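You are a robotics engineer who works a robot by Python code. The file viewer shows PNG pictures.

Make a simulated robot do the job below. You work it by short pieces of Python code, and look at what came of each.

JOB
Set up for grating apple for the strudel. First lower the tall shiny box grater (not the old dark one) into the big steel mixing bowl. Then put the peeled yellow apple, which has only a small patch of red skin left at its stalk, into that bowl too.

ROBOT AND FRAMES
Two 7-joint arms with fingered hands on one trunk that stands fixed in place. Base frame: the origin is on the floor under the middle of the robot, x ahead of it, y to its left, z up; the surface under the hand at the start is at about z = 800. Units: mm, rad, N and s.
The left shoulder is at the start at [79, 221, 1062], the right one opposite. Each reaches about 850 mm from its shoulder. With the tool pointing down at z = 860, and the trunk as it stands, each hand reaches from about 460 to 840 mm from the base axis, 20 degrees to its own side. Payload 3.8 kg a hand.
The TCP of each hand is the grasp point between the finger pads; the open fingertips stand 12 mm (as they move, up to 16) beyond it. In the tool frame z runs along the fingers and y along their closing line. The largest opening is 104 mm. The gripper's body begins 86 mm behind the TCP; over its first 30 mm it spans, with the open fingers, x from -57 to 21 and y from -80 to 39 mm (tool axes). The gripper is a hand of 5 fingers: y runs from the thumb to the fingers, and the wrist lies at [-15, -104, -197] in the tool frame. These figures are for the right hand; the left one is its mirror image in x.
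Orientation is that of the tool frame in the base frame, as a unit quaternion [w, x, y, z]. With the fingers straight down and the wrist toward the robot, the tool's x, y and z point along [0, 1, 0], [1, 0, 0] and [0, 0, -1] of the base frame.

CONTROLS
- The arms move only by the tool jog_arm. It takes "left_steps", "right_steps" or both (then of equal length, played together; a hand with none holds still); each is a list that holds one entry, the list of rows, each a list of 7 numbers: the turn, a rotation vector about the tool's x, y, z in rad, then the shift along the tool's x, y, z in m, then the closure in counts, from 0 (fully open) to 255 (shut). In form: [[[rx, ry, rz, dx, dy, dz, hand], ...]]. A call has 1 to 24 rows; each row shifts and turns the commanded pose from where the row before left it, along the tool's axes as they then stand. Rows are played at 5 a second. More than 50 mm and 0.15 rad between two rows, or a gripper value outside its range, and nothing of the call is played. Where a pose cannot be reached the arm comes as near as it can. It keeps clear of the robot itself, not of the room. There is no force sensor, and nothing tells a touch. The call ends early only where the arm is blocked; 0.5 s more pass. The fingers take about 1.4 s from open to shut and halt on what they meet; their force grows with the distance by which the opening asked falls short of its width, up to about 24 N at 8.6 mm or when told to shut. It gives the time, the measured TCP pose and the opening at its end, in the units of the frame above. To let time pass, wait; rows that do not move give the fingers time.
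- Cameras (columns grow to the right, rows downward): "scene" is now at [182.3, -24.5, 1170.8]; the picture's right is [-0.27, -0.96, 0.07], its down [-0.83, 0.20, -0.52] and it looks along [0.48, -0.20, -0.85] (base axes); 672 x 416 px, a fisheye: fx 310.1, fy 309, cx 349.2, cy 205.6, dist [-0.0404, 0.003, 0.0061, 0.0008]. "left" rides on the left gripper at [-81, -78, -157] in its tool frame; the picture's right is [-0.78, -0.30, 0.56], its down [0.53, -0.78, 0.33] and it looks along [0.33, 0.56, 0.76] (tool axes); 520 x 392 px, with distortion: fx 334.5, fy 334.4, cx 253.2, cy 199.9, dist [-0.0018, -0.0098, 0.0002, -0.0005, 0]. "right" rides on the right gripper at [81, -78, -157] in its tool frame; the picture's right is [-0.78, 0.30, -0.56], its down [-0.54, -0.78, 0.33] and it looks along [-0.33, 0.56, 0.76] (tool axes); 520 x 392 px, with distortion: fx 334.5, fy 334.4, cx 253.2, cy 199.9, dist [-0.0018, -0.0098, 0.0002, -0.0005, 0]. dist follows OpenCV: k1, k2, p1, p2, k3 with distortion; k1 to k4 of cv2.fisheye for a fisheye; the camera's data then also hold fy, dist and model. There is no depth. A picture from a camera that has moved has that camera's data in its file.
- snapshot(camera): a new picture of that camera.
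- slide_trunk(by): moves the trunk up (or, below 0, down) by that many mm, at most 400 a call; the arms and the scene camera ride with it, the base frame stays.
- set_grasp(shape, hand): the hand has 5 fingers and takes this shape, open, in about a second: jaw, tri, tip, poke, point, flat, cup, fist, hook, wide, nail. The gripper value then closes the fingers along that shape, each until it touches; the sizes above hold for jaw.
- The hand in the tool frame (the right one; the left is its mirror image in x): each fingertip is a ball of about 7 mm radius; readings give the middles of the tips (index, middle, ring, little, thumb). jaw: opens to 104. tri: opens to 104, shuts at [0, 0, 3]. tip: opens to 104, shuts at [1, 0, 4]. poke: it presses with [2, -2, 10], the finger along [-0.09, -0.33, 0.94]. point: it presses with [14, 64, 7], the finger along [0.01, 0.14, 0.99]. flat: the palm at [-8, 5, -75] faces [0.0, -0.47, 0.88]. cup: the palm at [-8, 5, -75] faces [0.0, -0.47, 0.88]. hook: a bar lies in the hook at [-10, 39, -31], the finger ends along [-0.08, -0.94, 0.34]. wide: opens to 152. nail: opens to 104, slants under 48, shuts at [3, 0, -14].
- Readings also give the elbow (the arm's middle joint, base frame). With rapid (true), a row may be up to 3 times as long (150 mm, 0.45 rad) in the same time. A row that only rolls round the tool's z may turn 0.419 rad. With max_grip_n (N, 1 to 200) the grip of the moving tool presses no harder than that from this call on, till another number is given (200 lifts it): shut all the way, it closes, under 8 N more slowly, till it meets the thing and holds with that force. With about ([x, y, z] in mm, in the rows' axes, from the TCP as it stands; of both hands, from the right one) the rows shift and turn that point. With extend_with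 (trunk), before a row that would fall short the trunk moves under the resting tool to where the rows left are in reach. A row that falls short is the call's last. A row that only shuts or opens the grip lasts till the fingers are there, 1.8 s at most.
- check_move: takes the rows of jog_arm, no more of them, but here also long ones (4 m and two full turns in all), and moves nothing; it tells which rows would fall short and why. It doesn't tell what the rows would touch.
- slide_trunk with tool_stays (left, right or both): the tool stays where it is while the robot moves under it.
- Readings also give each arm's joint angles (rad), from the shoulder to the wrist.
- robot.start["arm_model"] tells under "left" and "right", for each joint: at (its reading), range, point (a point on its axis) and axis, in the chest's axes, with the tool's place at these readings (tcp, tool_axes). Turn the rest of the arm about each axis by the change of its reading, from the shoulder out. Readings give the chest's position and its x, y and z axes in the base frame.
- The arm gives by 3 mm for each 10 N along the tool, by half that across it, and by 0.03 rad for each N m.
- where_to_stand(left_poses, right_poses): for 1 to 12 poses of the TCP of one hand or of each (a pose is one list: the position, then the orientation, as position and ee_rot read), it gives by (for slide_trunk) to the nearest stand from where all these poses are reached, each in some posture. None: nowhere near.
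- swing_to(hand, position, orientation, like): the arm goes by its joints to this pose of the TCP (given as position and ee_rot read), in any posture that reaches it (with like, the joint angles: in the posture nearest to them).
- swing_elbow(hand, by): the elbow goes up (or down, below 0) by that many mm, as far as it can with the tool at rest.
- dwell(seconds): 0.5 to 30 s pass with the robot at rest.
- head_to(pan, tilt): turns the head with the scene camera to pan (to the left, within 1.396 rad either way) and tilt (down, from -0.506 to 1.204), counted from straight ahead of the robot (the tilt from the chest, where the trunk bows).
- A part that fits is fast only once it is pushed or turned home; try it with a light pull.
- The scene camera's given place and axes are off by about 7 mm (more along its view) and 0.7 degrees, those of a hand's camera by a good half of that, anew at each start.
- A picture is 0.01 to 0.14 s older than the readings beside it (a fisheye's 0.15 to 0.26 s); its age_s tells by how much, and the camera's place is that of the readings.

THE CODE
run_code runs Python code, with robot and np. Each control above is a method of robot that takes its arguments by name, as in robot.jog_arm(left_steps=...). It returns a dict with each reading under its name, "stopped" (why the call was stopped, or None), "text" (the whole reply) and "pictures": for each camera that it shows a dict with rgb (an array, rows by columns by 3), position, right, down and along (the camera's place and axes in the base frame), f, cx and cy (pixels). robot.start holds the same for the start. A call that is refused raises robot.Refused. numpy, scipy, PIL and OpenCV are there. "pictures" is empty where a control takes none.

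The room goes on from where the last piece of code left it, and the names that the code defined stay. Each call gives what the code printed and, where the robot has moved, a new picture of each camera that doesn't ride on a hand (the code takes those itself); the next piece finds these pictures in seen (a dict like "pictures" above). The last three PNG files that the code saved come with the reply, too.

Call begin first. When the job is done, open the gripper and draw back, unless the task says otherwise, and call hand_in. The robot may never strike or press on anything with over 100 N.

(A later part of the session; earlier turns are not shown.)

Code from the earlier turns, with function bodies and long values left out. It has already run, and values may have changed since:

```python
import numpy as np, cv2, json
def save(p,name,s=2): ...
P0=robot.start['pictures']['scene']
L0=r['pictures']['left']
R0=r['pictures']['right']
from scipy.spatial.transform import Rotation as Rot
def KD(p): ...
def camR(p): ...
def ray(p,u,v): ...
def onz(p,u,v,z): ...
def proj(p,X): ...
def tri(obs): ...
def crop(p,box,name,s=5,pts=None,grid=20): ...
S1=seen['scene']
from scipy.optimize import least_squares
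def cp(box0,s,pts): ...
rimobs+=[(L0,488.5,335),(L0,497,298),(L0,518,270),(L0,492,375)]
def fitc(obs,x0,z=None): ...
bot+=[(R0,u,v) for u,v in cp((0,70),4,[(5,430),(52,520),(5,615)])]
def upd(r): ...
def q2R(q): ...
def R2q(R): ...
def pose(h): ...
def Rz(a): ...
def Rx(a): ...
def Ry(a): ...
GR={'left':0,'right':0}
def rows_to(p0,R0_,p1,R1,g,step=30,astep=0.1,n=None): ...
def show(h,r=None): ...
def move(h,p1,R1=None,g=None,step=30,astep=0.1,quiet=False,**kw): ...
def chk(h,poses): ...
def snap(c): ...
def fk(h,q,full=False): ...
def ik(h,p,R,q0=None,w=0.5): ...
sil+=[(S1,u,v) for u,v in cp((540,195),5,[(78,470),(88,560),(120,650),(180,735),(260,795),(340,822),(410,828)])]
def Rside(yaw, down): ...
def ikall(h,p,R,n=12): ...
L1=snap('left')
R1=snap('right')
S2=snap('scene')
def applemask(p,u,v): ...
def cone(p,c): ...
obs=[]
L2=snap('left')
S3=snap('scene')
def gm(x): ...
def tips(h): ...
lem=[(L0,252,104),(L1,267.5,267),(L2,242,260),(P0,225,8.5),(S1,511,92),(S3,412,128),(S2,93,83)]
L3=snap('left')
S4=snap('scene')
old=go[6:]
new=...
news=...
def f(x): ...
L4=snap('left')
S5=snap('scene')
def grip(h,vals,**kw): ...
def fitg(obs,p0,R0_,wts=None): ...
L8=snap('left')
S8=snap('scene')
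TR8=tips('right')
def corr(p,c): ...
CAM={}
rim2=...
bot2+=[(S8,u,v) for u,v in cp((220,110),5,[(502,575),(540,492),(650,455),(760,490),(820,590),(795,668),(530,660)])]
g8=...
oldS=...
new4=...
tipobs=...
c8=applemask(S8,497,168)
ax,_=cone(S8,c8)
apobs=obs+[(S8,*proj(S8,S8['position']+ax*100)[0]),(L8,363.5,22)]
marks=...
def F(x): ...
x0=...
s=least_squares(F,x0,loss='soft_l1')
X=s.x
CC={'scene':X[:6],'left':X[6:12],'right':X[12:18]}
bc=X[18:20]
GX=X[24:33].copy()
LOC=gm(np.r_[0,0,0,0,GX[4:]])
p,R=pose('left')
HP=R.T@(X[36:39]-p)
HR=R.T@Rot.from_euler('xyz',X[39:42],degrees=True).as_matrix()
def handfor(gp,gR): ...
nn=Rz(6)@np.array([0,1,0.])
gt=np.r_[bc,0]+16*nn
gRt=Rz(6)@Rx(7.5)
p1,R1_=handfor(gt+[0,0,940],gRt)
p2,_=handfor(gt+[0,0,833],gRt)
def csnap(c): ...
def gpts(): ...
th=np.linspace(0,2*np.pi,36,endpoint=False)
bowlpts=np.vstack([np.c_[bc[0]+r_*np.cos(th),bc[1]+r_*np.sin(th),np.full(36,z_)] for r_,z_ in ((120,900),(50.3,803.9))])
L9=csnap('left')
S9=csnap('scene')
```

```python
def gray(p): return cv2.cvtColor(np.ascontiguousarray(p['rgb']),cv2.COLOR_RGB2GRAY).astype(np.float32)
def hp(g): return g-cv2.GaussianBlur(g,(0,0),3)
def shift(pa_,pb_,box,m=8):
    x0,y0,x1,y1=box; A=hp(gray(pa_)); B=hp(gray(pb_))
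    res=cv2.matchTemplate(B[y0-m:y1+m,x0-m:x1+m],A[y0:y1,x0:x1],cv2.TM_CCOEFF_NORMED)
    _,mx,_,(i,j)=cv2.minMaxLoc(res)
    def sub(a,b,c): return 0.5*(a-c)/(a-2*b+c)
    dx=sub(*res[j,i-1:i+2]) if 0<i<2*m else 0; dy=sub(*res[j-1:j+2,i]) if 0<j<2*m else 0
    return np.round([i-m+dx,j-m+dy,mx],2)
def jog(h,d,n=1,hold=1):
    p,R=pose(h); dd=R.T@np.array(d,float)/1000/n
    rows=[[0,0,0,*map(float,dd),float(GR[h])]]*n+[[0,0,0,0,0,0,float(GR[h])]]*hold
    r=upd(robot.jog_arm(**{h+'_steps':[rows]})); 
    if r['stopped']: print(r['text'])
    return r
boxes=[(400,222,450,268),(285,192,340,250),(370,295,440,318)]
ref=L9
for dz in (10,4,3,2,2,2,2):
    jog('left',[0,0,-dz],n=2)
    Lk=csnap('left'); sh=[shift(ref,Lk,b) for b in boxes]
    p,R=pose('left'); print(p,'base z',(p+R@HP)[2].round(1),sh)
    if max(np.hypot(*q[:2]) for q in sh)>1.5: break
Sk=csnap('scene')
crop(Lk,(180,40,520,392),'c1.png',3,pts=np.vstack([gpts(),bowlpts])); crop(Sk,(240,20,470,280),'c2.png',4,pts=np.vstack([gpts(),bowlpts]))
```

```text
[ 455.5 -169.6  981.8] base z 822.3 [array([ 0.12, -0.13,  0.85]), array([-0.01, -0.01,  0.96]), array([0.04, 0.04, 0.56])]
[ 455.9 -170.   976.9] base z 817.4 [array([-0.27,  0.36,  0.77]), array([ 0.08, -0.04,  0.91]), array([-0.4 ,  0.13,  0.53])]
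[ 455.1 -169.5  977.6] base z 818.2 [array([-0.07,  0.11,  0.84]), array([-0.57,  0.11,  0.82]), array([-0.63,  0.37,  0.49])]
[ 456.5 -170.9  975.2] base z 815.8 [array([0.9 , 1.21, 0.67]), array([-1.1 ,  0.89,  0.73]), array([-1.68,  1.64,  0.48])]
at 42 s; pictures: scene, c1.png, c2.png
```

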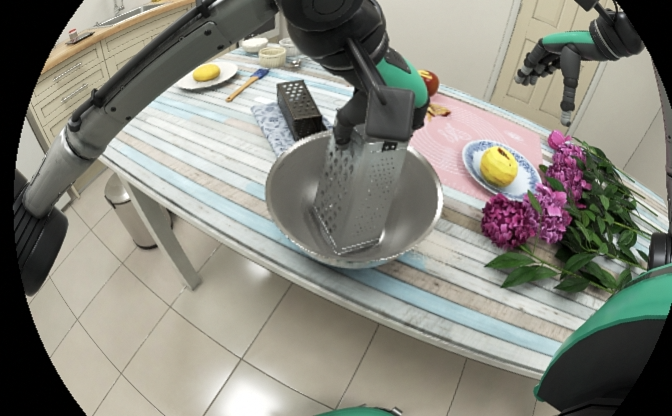

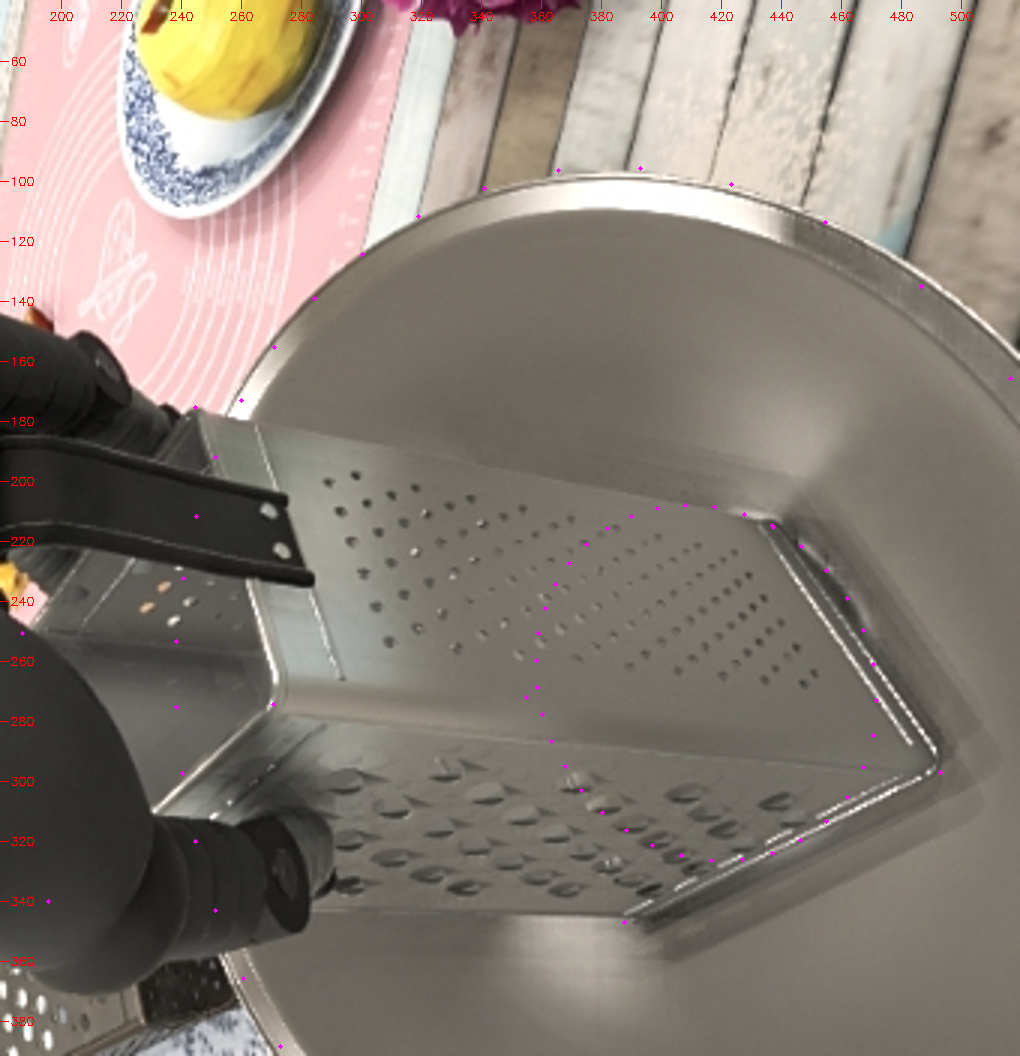

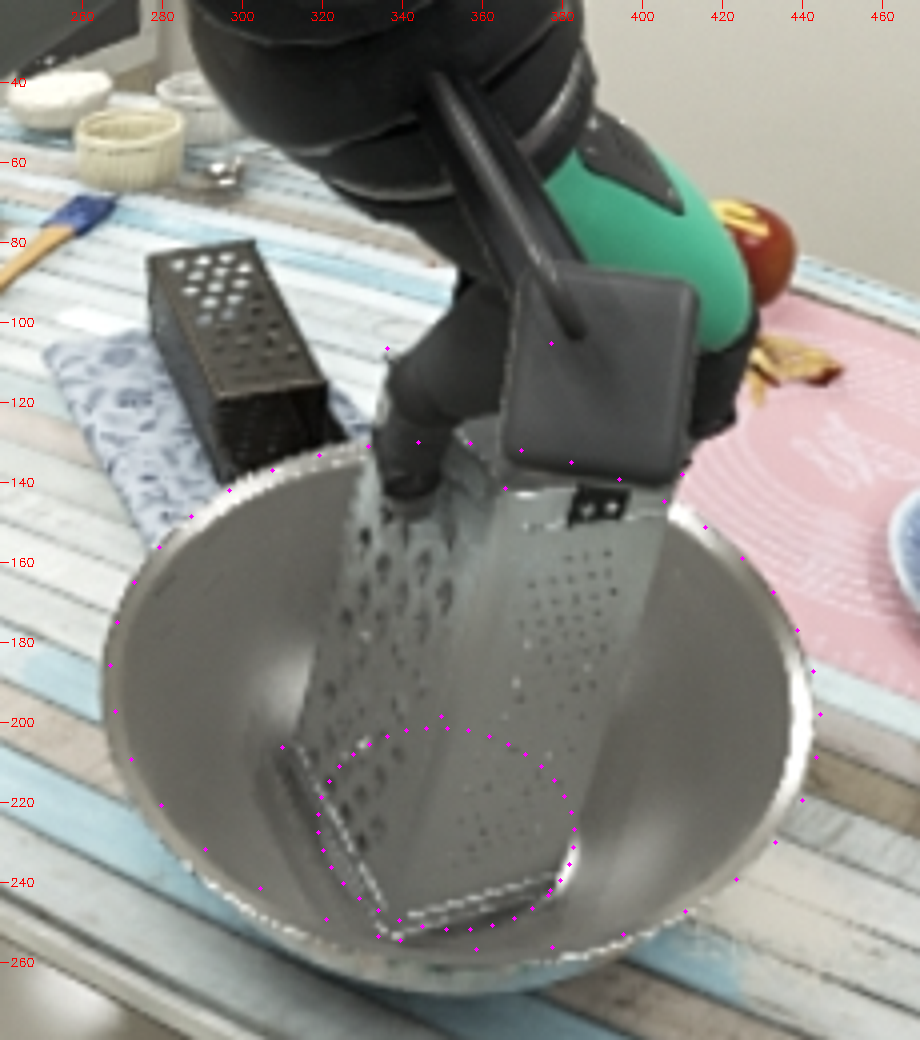

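```python
Ltouch,Stouch=Lk,Sk
jog('left',[0,0,7],n=2,hold=3); show('left')
Lk=csnap('left'); Sk=csnap('scene')
print([shift(ref,Lk,b) for b in boxes])
crop(Lk,(180,40,520,392),'c1.png',3,pts=np.vstack([gpts(),bowlpts])); crop(Sk,(240,20,470,280),'c2.png',4,pts=np.vstack([gpts(),bowlpts]))
```

```text
left [ 455.9 -171.7  979.8] y [ 0.102 -0.994 -0.025] z [ 0.365  0.061 -0.929] gap 54.3 q [1.649, 0.086, -1.114, 1.759, 1.091, -1.428, -0.051] elb [368.9, 221.0, 1028.6] stopped None
[array([0.77, 1.15, 0.79]), array([-0.06,  0.49,  0.83]), array([-0.6 ,  0.94,  0.48])]
at 44 s; pictures: scene, c1.png, c2.png
```

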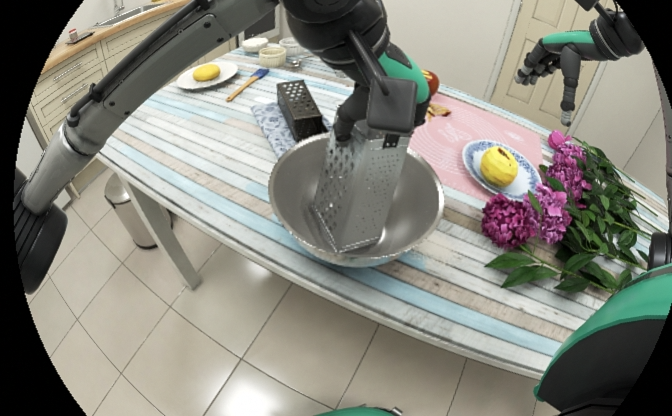

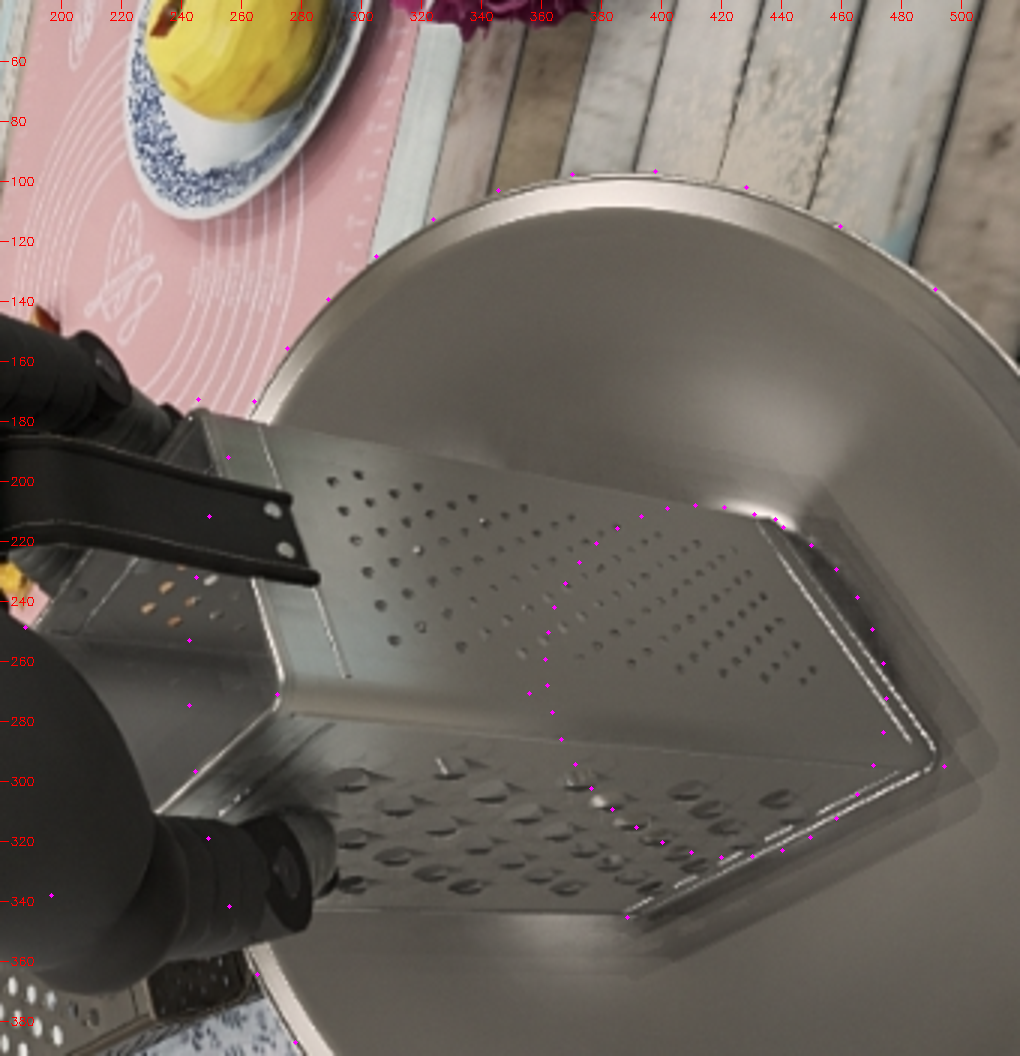

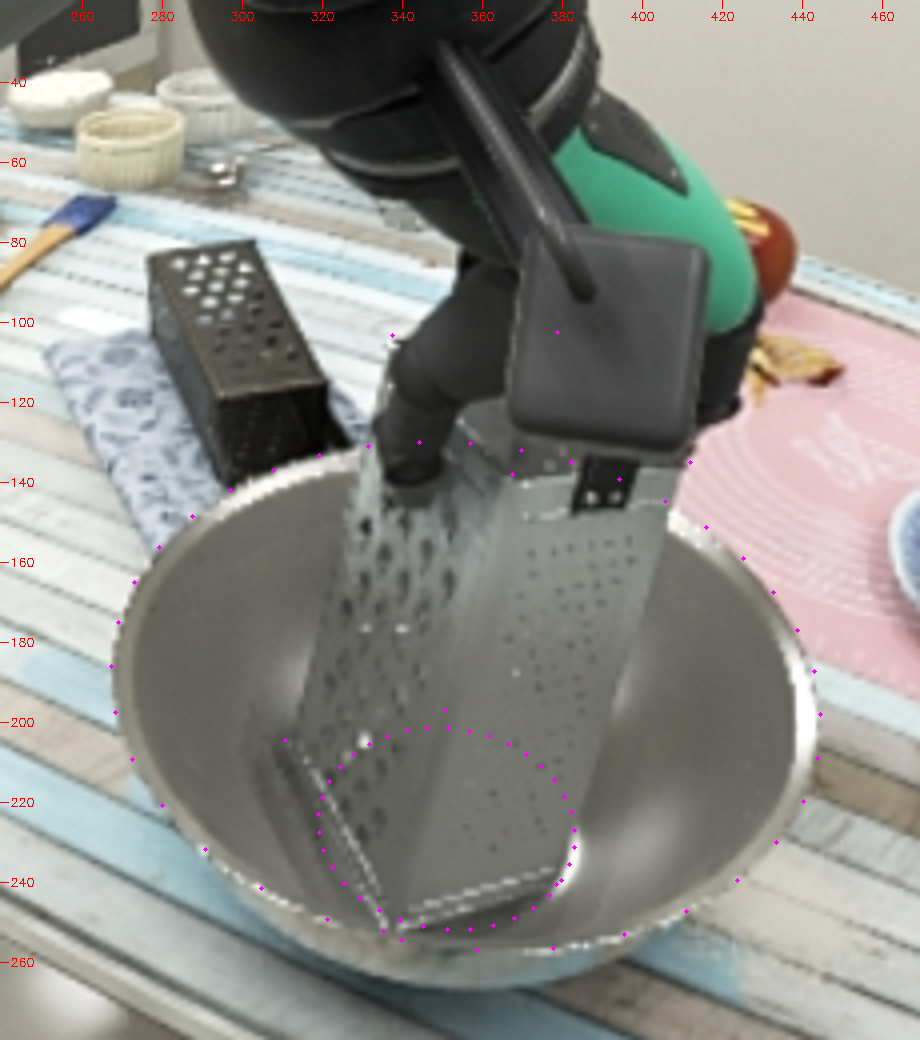

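```python
p,R=pose('left')
# held pose anew, from both cameras
gk=[(Lk,k,*uv) for k,uv in zip(['bnl','bnr','bfl','tnl','tnr'],cp((180,40),3,[(943,763),(772,518),(630,917),(282,706),(196,408)]))]
gk+=[(Sk,k,*uv) for k,uv in zip(['bnl','bnr','bfl'],cp((240,20),4,[(390,938),(568,886),(290,738)]))]
gp_,gR_=fitg(gk,p+R@HP,R@HR); print('model',(p+R@HP).round(1))
HP=R.T@(gp_-p); HR=R.T@gR_
gt=np.r_[bc,0]+5*nn; gRt=Rz(6)@Rx(3.5)
jog('left',[0,0,5],n=1,hold=0)
p1,R1_=handfor(gt+[0,0,824],gRt)
move('left',p1,R1_,step=4,astep=0.02)
upd(robot.dwell(seconds=0.5))
ref=csnap('left'); Sref=csnap('scene')
sboxes=[(262,170,285,215),(425,175,450,225),(300,240,330,262)]
for dz in (3,2,2,2,2,2,2,2):
    jog('left',[0,0,-dz],n=1,hold=2)
    Lk=csnap('left'); Sk=csnap('scene'); sh=[shift(ref,Lk,b) for b in boxes[:2]]; ss=[shift(Sref,Sk,b) for b in sboxes[:2]]
    p,R=pose('left'); print(p,'base',(p+R@HP).round(1),sh,ss)
    if max(np.hypot(*q[:2]) for q in sh+ss)>0.9: break
crop(Lk,(180,40,520,392),'c1.png',3,pts=np.vstack([gpts(),bowlpts])); crop(Sk,(240,20,470,280),'c2.png',4,pts=np.vstack([gpts(),bowlpts]))
```

```text
grater base [ 456.4 -152.   820.4] rpy [6.6 0.2 6.3] res [ 0.5 -0.7  0.  -0.7 -0.2 -0.6  0.   0.1 -0.  -0.3 -0.9 -1.5 -2.2 -0.8
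 -0.8  1.1]
model [ 456.6 -151.1  820.4]
left [ 459.4 -173.6  984.3] y [ 0.103 -0.994  0.026] z [ 0.371  0.014 -0.929] gap 53.8 q [1.634, 0.094, -1.1, 1.77, 1.073, -1.393, -0.047] elb [372.7, 224.6, 1025.6] stopped None
[ 458.1 -173.6  981.6] base [ 459.7 -162.   821.4] [array([0.65, 3.31, 0.71]), array([-0.17,  1.87,  0.79])] [array([ 0.02, -0.02,  0.99]), array([ 0.  , -0.02,  1.  ])]
at 47 s; pictures: scene, c1.png, c2.png
```

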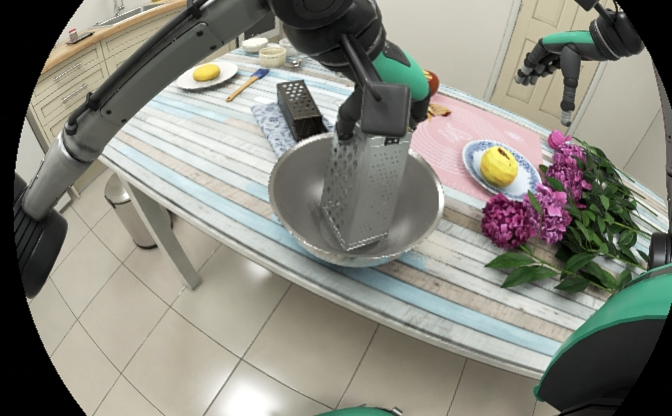

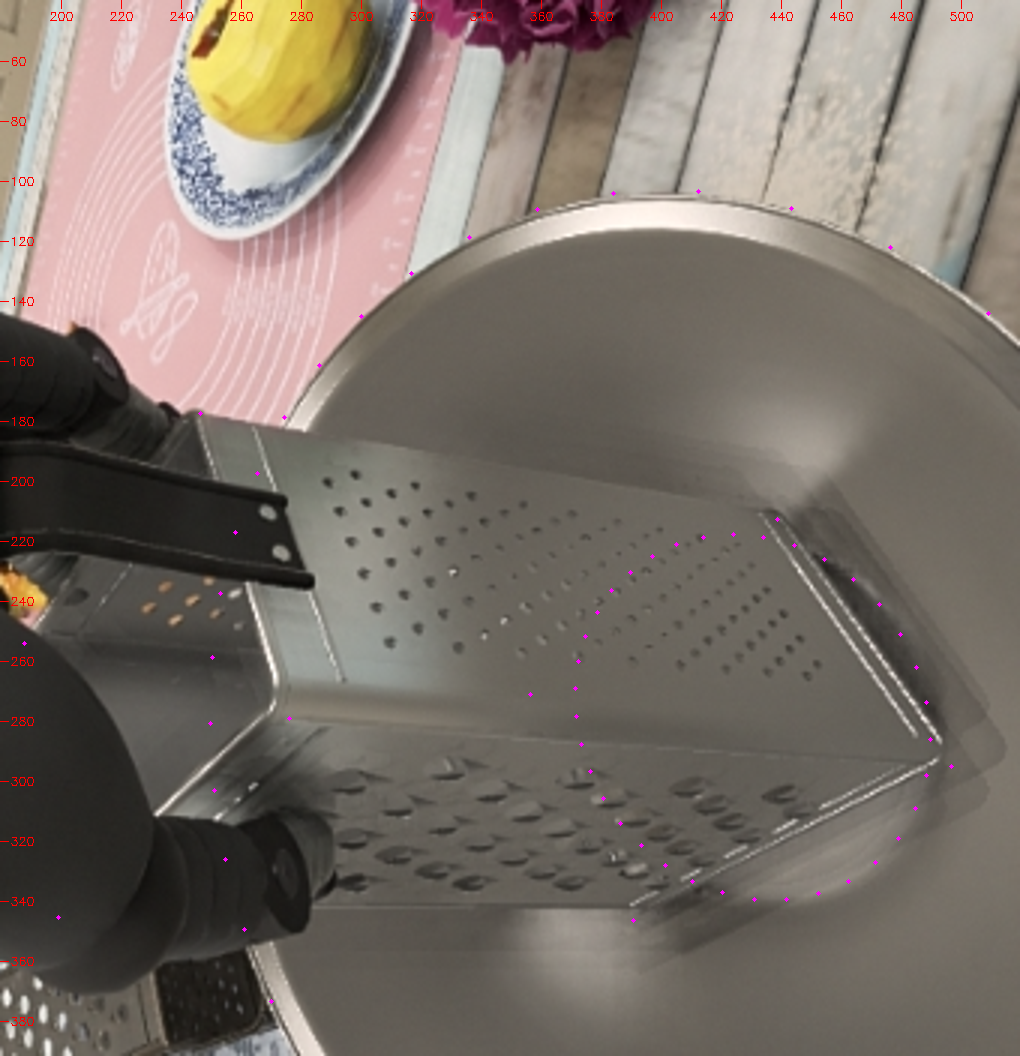

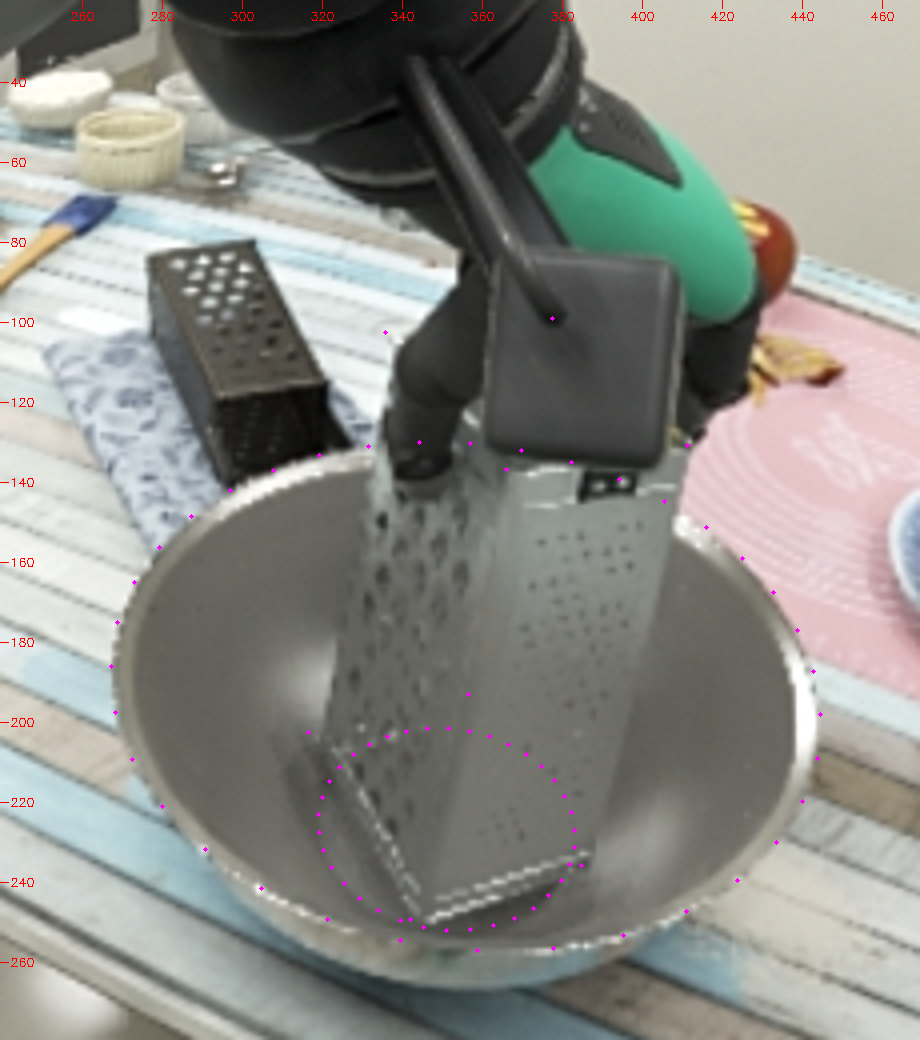

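```python
ref=Lk
for dz in (0,2,2,2,2,2,2):
    jog('left',[0,0,-dz],n=1,hold=3)
    Lk=csnap('left'); Sk=csnap('scene'); sh=[shift(ref,Lk,b) for b in boxes[:2]]; ss=[shift(Sref,Sk,b) for b in sboxes[:2]]
    p,R=pose('left'); print(p,'base',(p+R@HP).round(1),sh,ss)
    if max(np.hypot(*q[:2]) for q in ss)>0.8 or sh[1][0]<-1.5: break
crop(Lk,(180,40,520,392),'c1.png',3,pts=np.vstack([gpts(),bowlpts])); crop(Sk,(240,20,470,280),'c2.png',4,pts=np.vstack([gpts(),bowlpts]))
```

```text
[ 457.6 -173.6  981.3] base [ 459.2 -162.   821.1] [array([ 0.05, -1.08,  0.88]), array([ 0.12, -0.74,  0.9 ])] [array([ 0.02, -0.02,  0.99]), array([ 0.  , -0.02,  1.  ])]
[ 457.5 -175.   978.4] base [ 459.1 -163.4  818.2] [array([ 0.15, -1.2 ,  0.84]), array([ 0.12, -0.76,  0.91])] [array([ 0.04, -0.02,  0.98]), array([ 0.  , -0.02,  1.  ])]
[ 457.9 -174.1  977.5] base [ 459.5 -162.5  817.3] [array([ 0.08, -1.12,  0.87]), array([ 0.14, -0.77,  0.9 ])] [array([ 0.03, -0.02,  0.99]), array([ 0.  , -0.04,  1.  ])]
[ 456.3 -173.3  974.7] base [ 457.9 -161.7  814.5] [array([-0.82, -0.2 ,  0.84]), array([ 0.51, -0.24,  0.78])] [array([ 0.07, -0.01,  0.94]), array([ 0.01, -0.03,  0.99])]
[ 458.3 -173.4  974.7] base [ 459.9 -161.8  814.5] [array([-0.93,  1.54,  0.73]), array([0.17, 0.08, 0.89])] [array([0.34, 0.03, 0.87]), array([ 0.24, -0.2 ,  0.92])]
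[ 458.2 -173.2  974.3] base [ 459.8 -161.9  814.1] [array([-1.2 ,  1.1 ,  0.81]), array([-0.22,  0.06,  0.89])] [array([0.75, 0.09, 0.85]), array([0.71, 0.66, 0.85])]
at 52 s; pictures: scene, c1.png, c2.png
```

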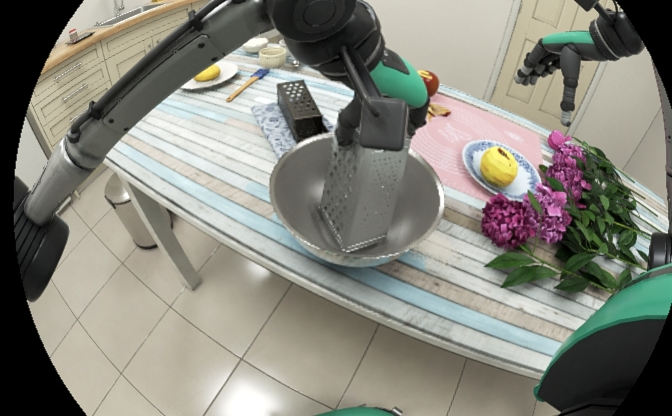

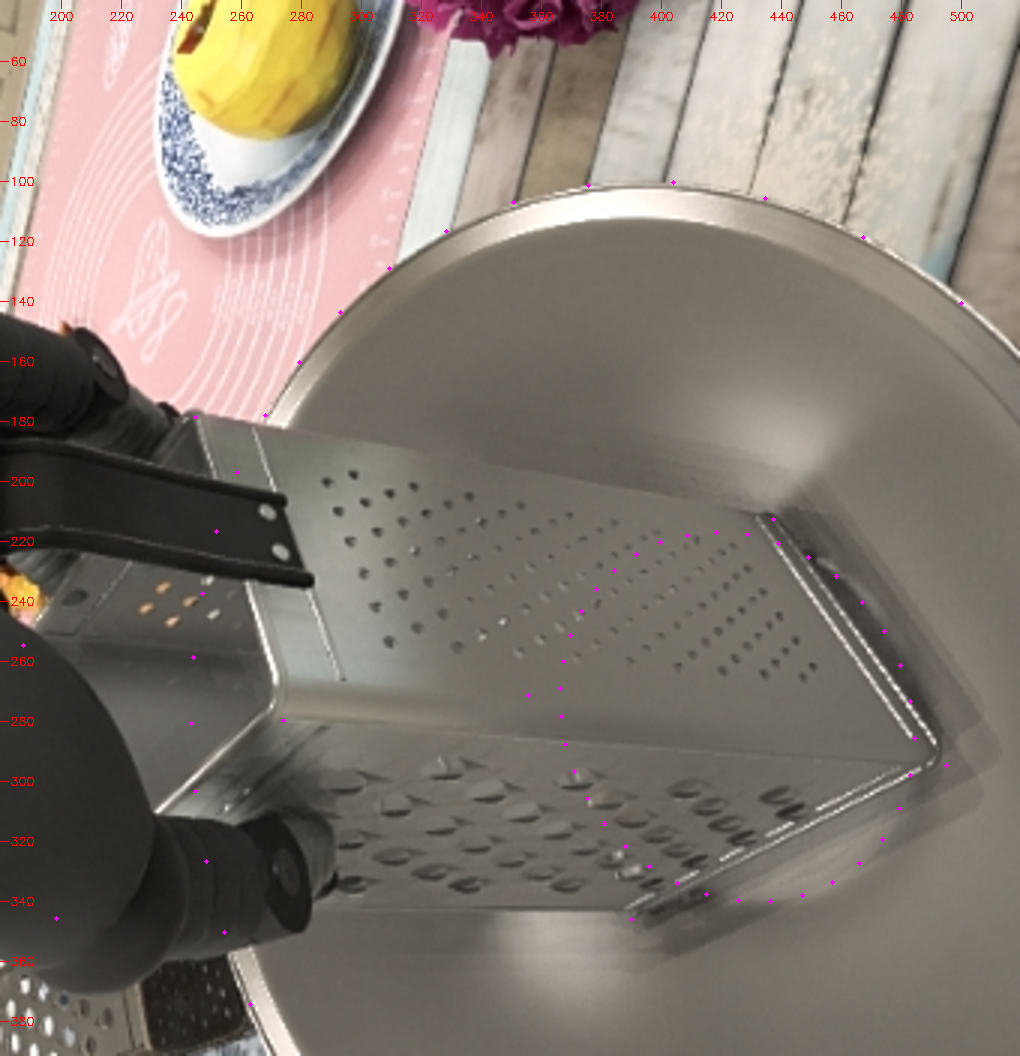

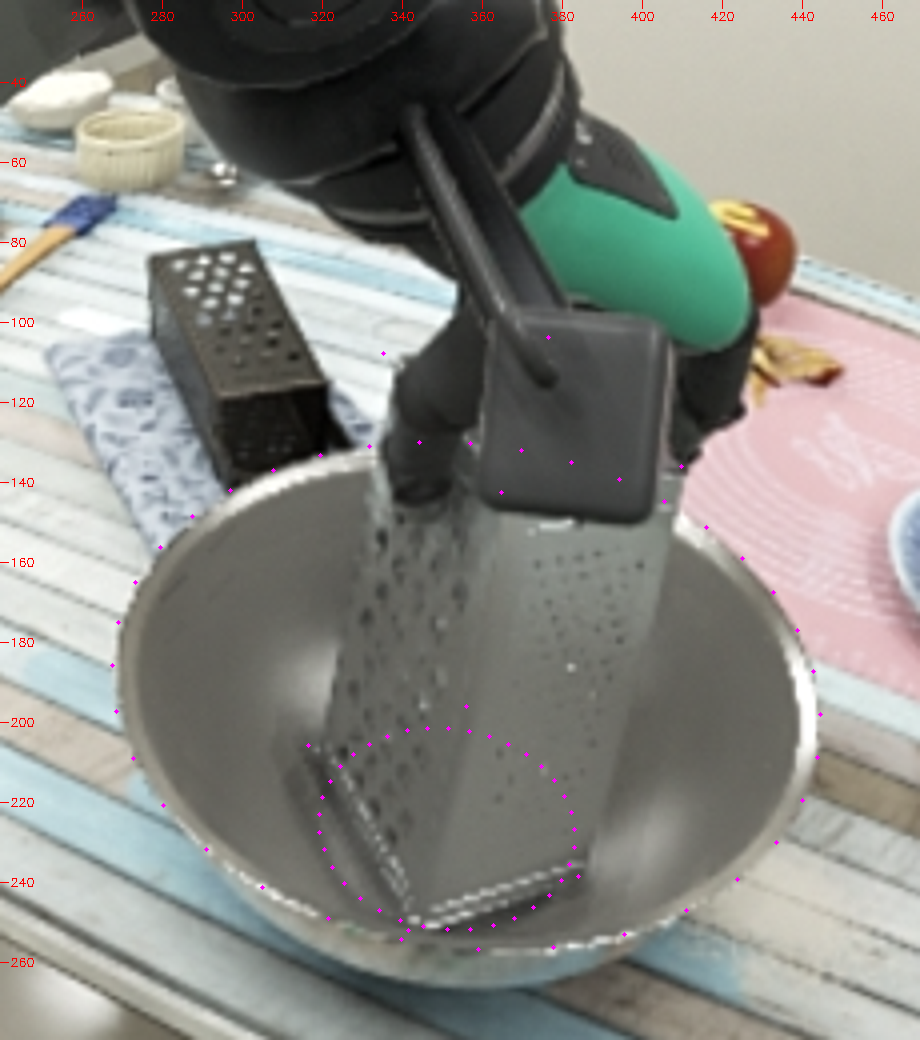

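```python
jog('left',[0,0,1.5],n=1,hold=1)
grip('left',[125,112,104,96,90,84,78,70,70,70])
upd(robot.dwell(seconds=1.0))
Lk=csnap('left'); Sk=csnap('scene')
crop(Lk,(180,40,520,392),'c1.png',3,pts=np.vstack([gpts(),bowlpts])); crop(Sk,(240,20,470,280),'c2.png',4,pts=np.vstack([gpts(),bowlpts]))
```

```text
left [ 458.3 -173.4  973.3] y [ 0.103 -0.994  0.026] z [ 0.369  0.014 -0.929] gap 71.9 q [1.611, 0.105, -1.117, 1.785, 1.052, -1.377, -0.044] elb [369.0, 225.0, 1016.3] stopped None
[[-5.8, 45.3, 4.5], [10.3, 44.5, 4.6], [28.5, 44.7, -0.1], [42.6, 45.3, -13.9], [0.2, -44.8, 1.9]]
at 56 s; pictures: scene, c1.png, c2.png
```

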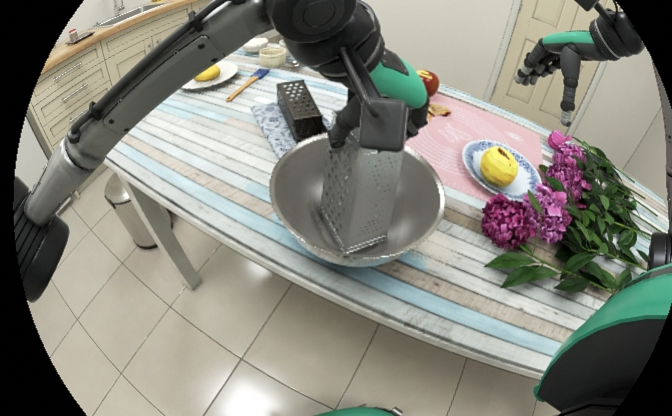

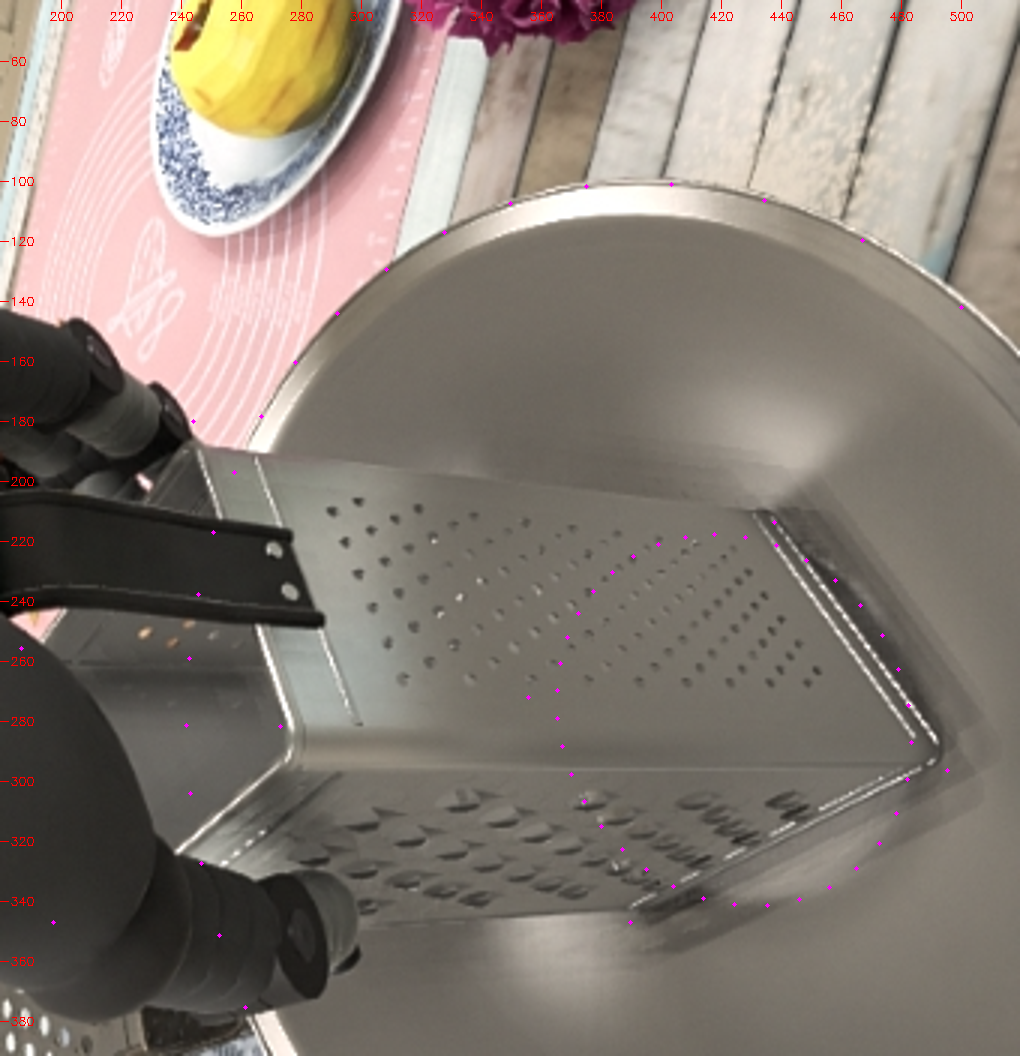

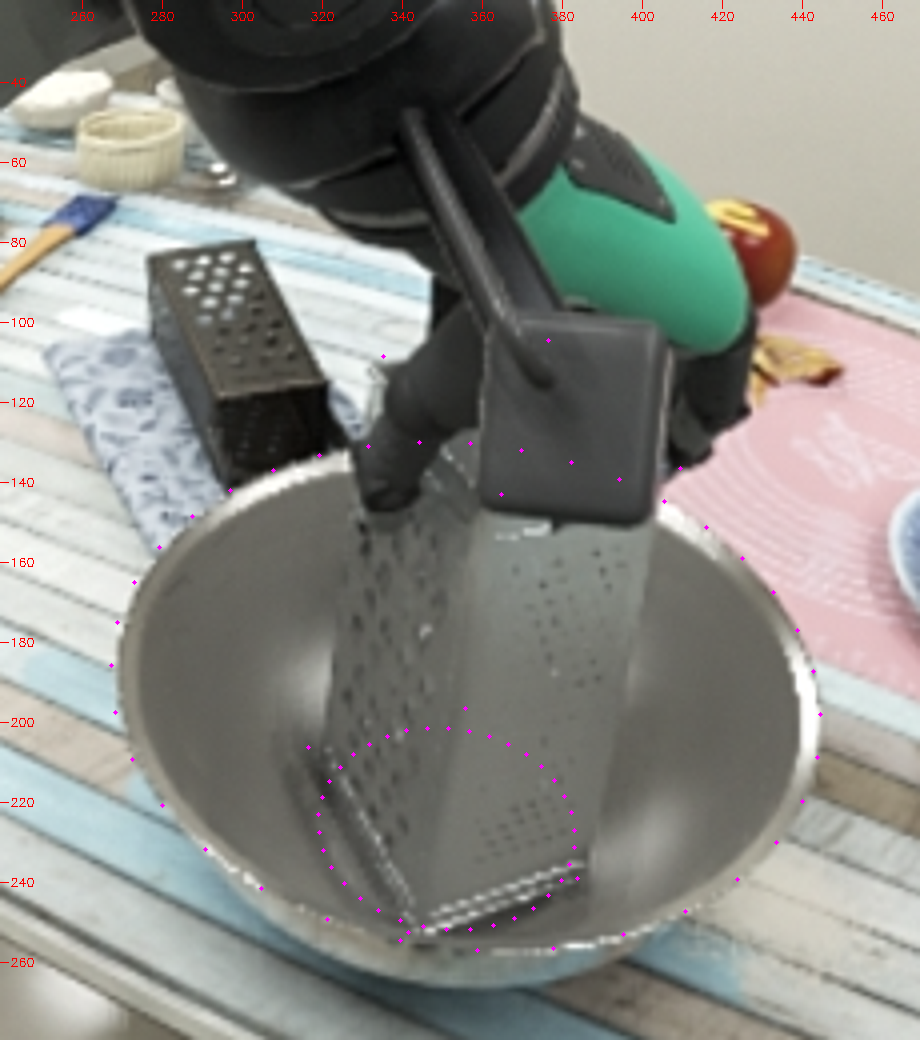

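```python
Sa=Sk
grip('left',[60,50,40,30,20,20])
jog('left',6*nn+[0,0,2],n=2,hold=3)
Lk=csnap('left'); Sk=csnap('scene')
print(shift(Sa,Sk,(365,155,395,200)))
crop(Lk,(180,40,520,392),'c1.png',3,pts=np.vstack([bowlpts])); crop(Sk,(240,20,470,280),'c2.png',4,pts=np.vstack([bowlpts]))
```

```text
left [ 458.3 -173.4  973.3] y [ 0.103 -0.994  0.026] z [ 0.369  0.014 -0.929] gap 93.0 q [1.611, 0.105, -1.117, 1.785, 1.052, -1.377, -0.044] elb [369.0, 225.0, 1016.3] stopped None
[[-6.2, 54.8, 4.1], [10.8, 55.0, 3.8], [28.1, 56.0, 0.4], [42.4, 52.2, -16.2], [0.1, -55.7, 2.3]]
[ 0.02 -0.01  0.9 ]
at 60 s; pictures: scene, c1.png, c2.png
```

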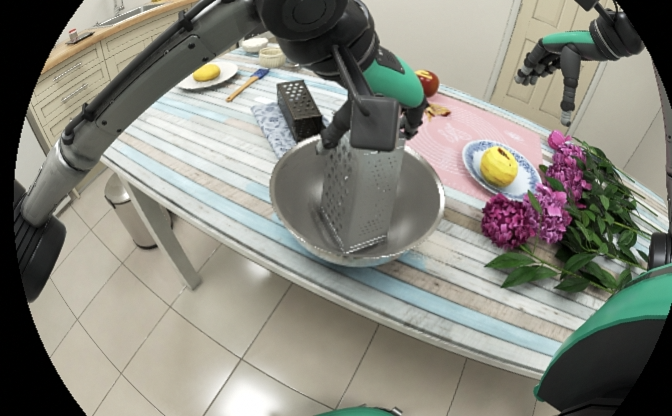

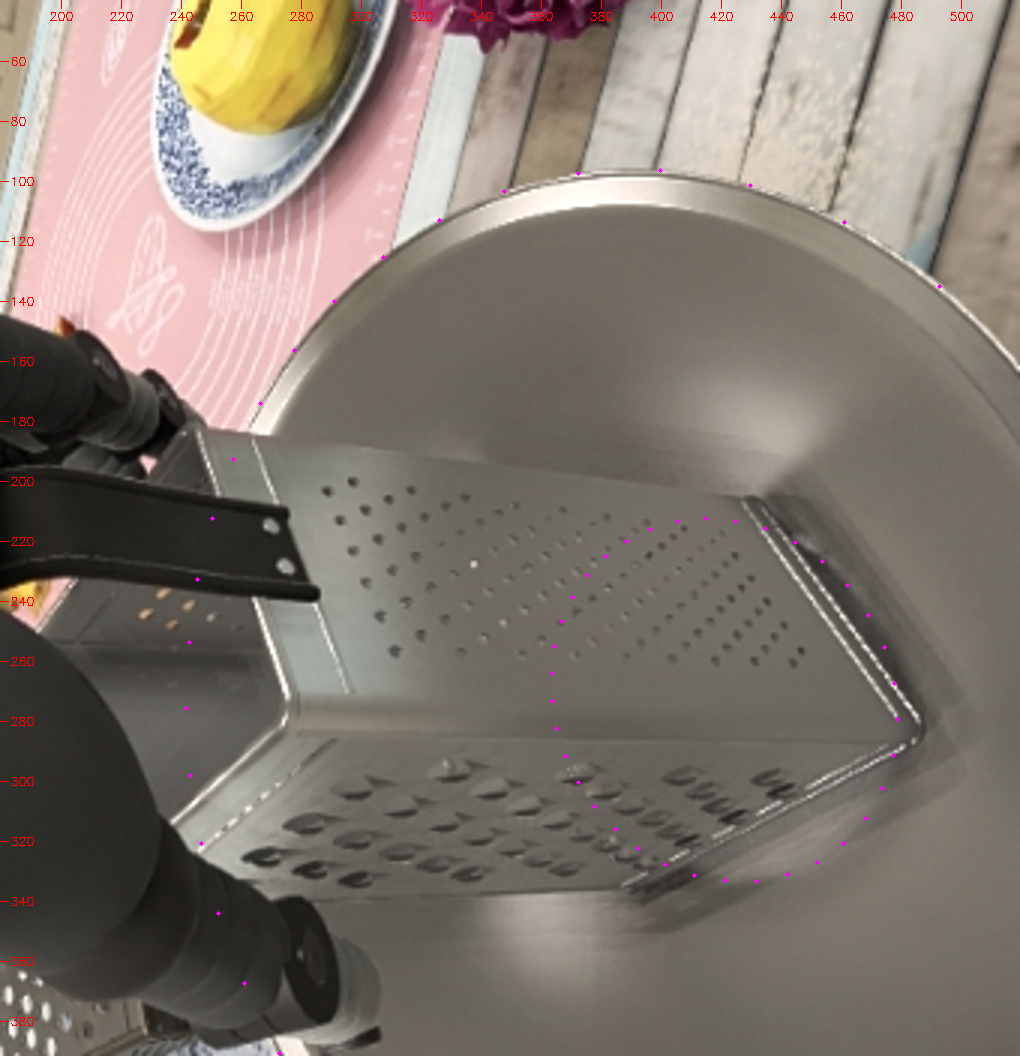

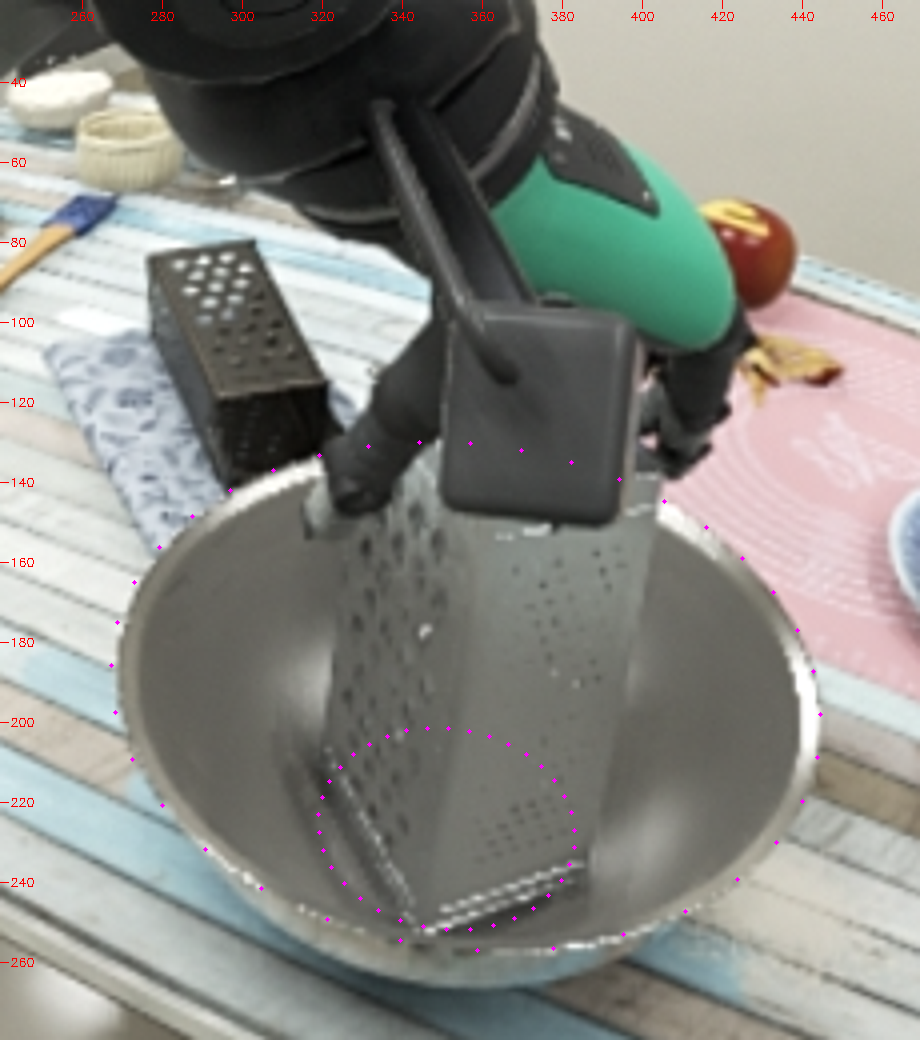

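```python
grip('left',[10,0,0])
p,R=pose('left')
move('left',p+[-15,0,50],step=10)
move('left',p+[-25,0,125],step=20)
La=csnap('left'); save(La,'la.png')
move('left',np.array([470,60,1110.]),step=30)
upd(robot.dwell(seconds=0.5))
Lb=csnap('left'); Sb=csnap('scene')
save(Lb,'lb.png'); crop(Sb,(240,20,470,280),'c2.png',4,pts=np.vstack([bowlpts]))
```

```text
left [ 456.4 -168.1  975. ] y [ 0.103 -0.994  0.026] z [ 0.369  0.014 -0.929] gap 102.8 q [1.609, 0.119, -1.108, 1.805, 1.061, -1.386, -0.04] elb [367.8, 230.0, 1017.2] stopped None
[[-6.5, 54.0, 3.9], [12.1, 58.6, 4.0], [27.4, 58.7, 0.2], [44.4, 57.2, -19.5], [0.2, -60.4, 2.1]]
left [ 441.9 -168.9 1026.3] y [ 0.103 -0.994  0.026] z [ 0.369  0.014 -0.929] gap 102.8 q [1.712, 0.079, -1.045, 1.778, 1.141, -1.463, -0.016] elb [371.9, 218.5, 1045.1] stopped None
left [ 430.5 -165.7 1098.4] y [ 0.103 -0.994  0.026] z [ 0.369  0.014 -0.929] gap 102.8 q [1.848, 0.014, -0.935, 1.681, 1.237, -1.569, -0.023] elb [369.7, 201.0, 1091.6] stopped None
left [ 472.3   56.7 1107.4] y [ 0.1   -0.995  0.027] z [ 0.371  0.012 -0.929] gap 102.8 q [1.686, 0.609, -0.672, 1.934, 1.566, -1.644, -0.328] elb [331.1, 372.4, 1052.6] stopped None
at 67 s; pictures: scene, la.png, lb.png, c2.png
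```

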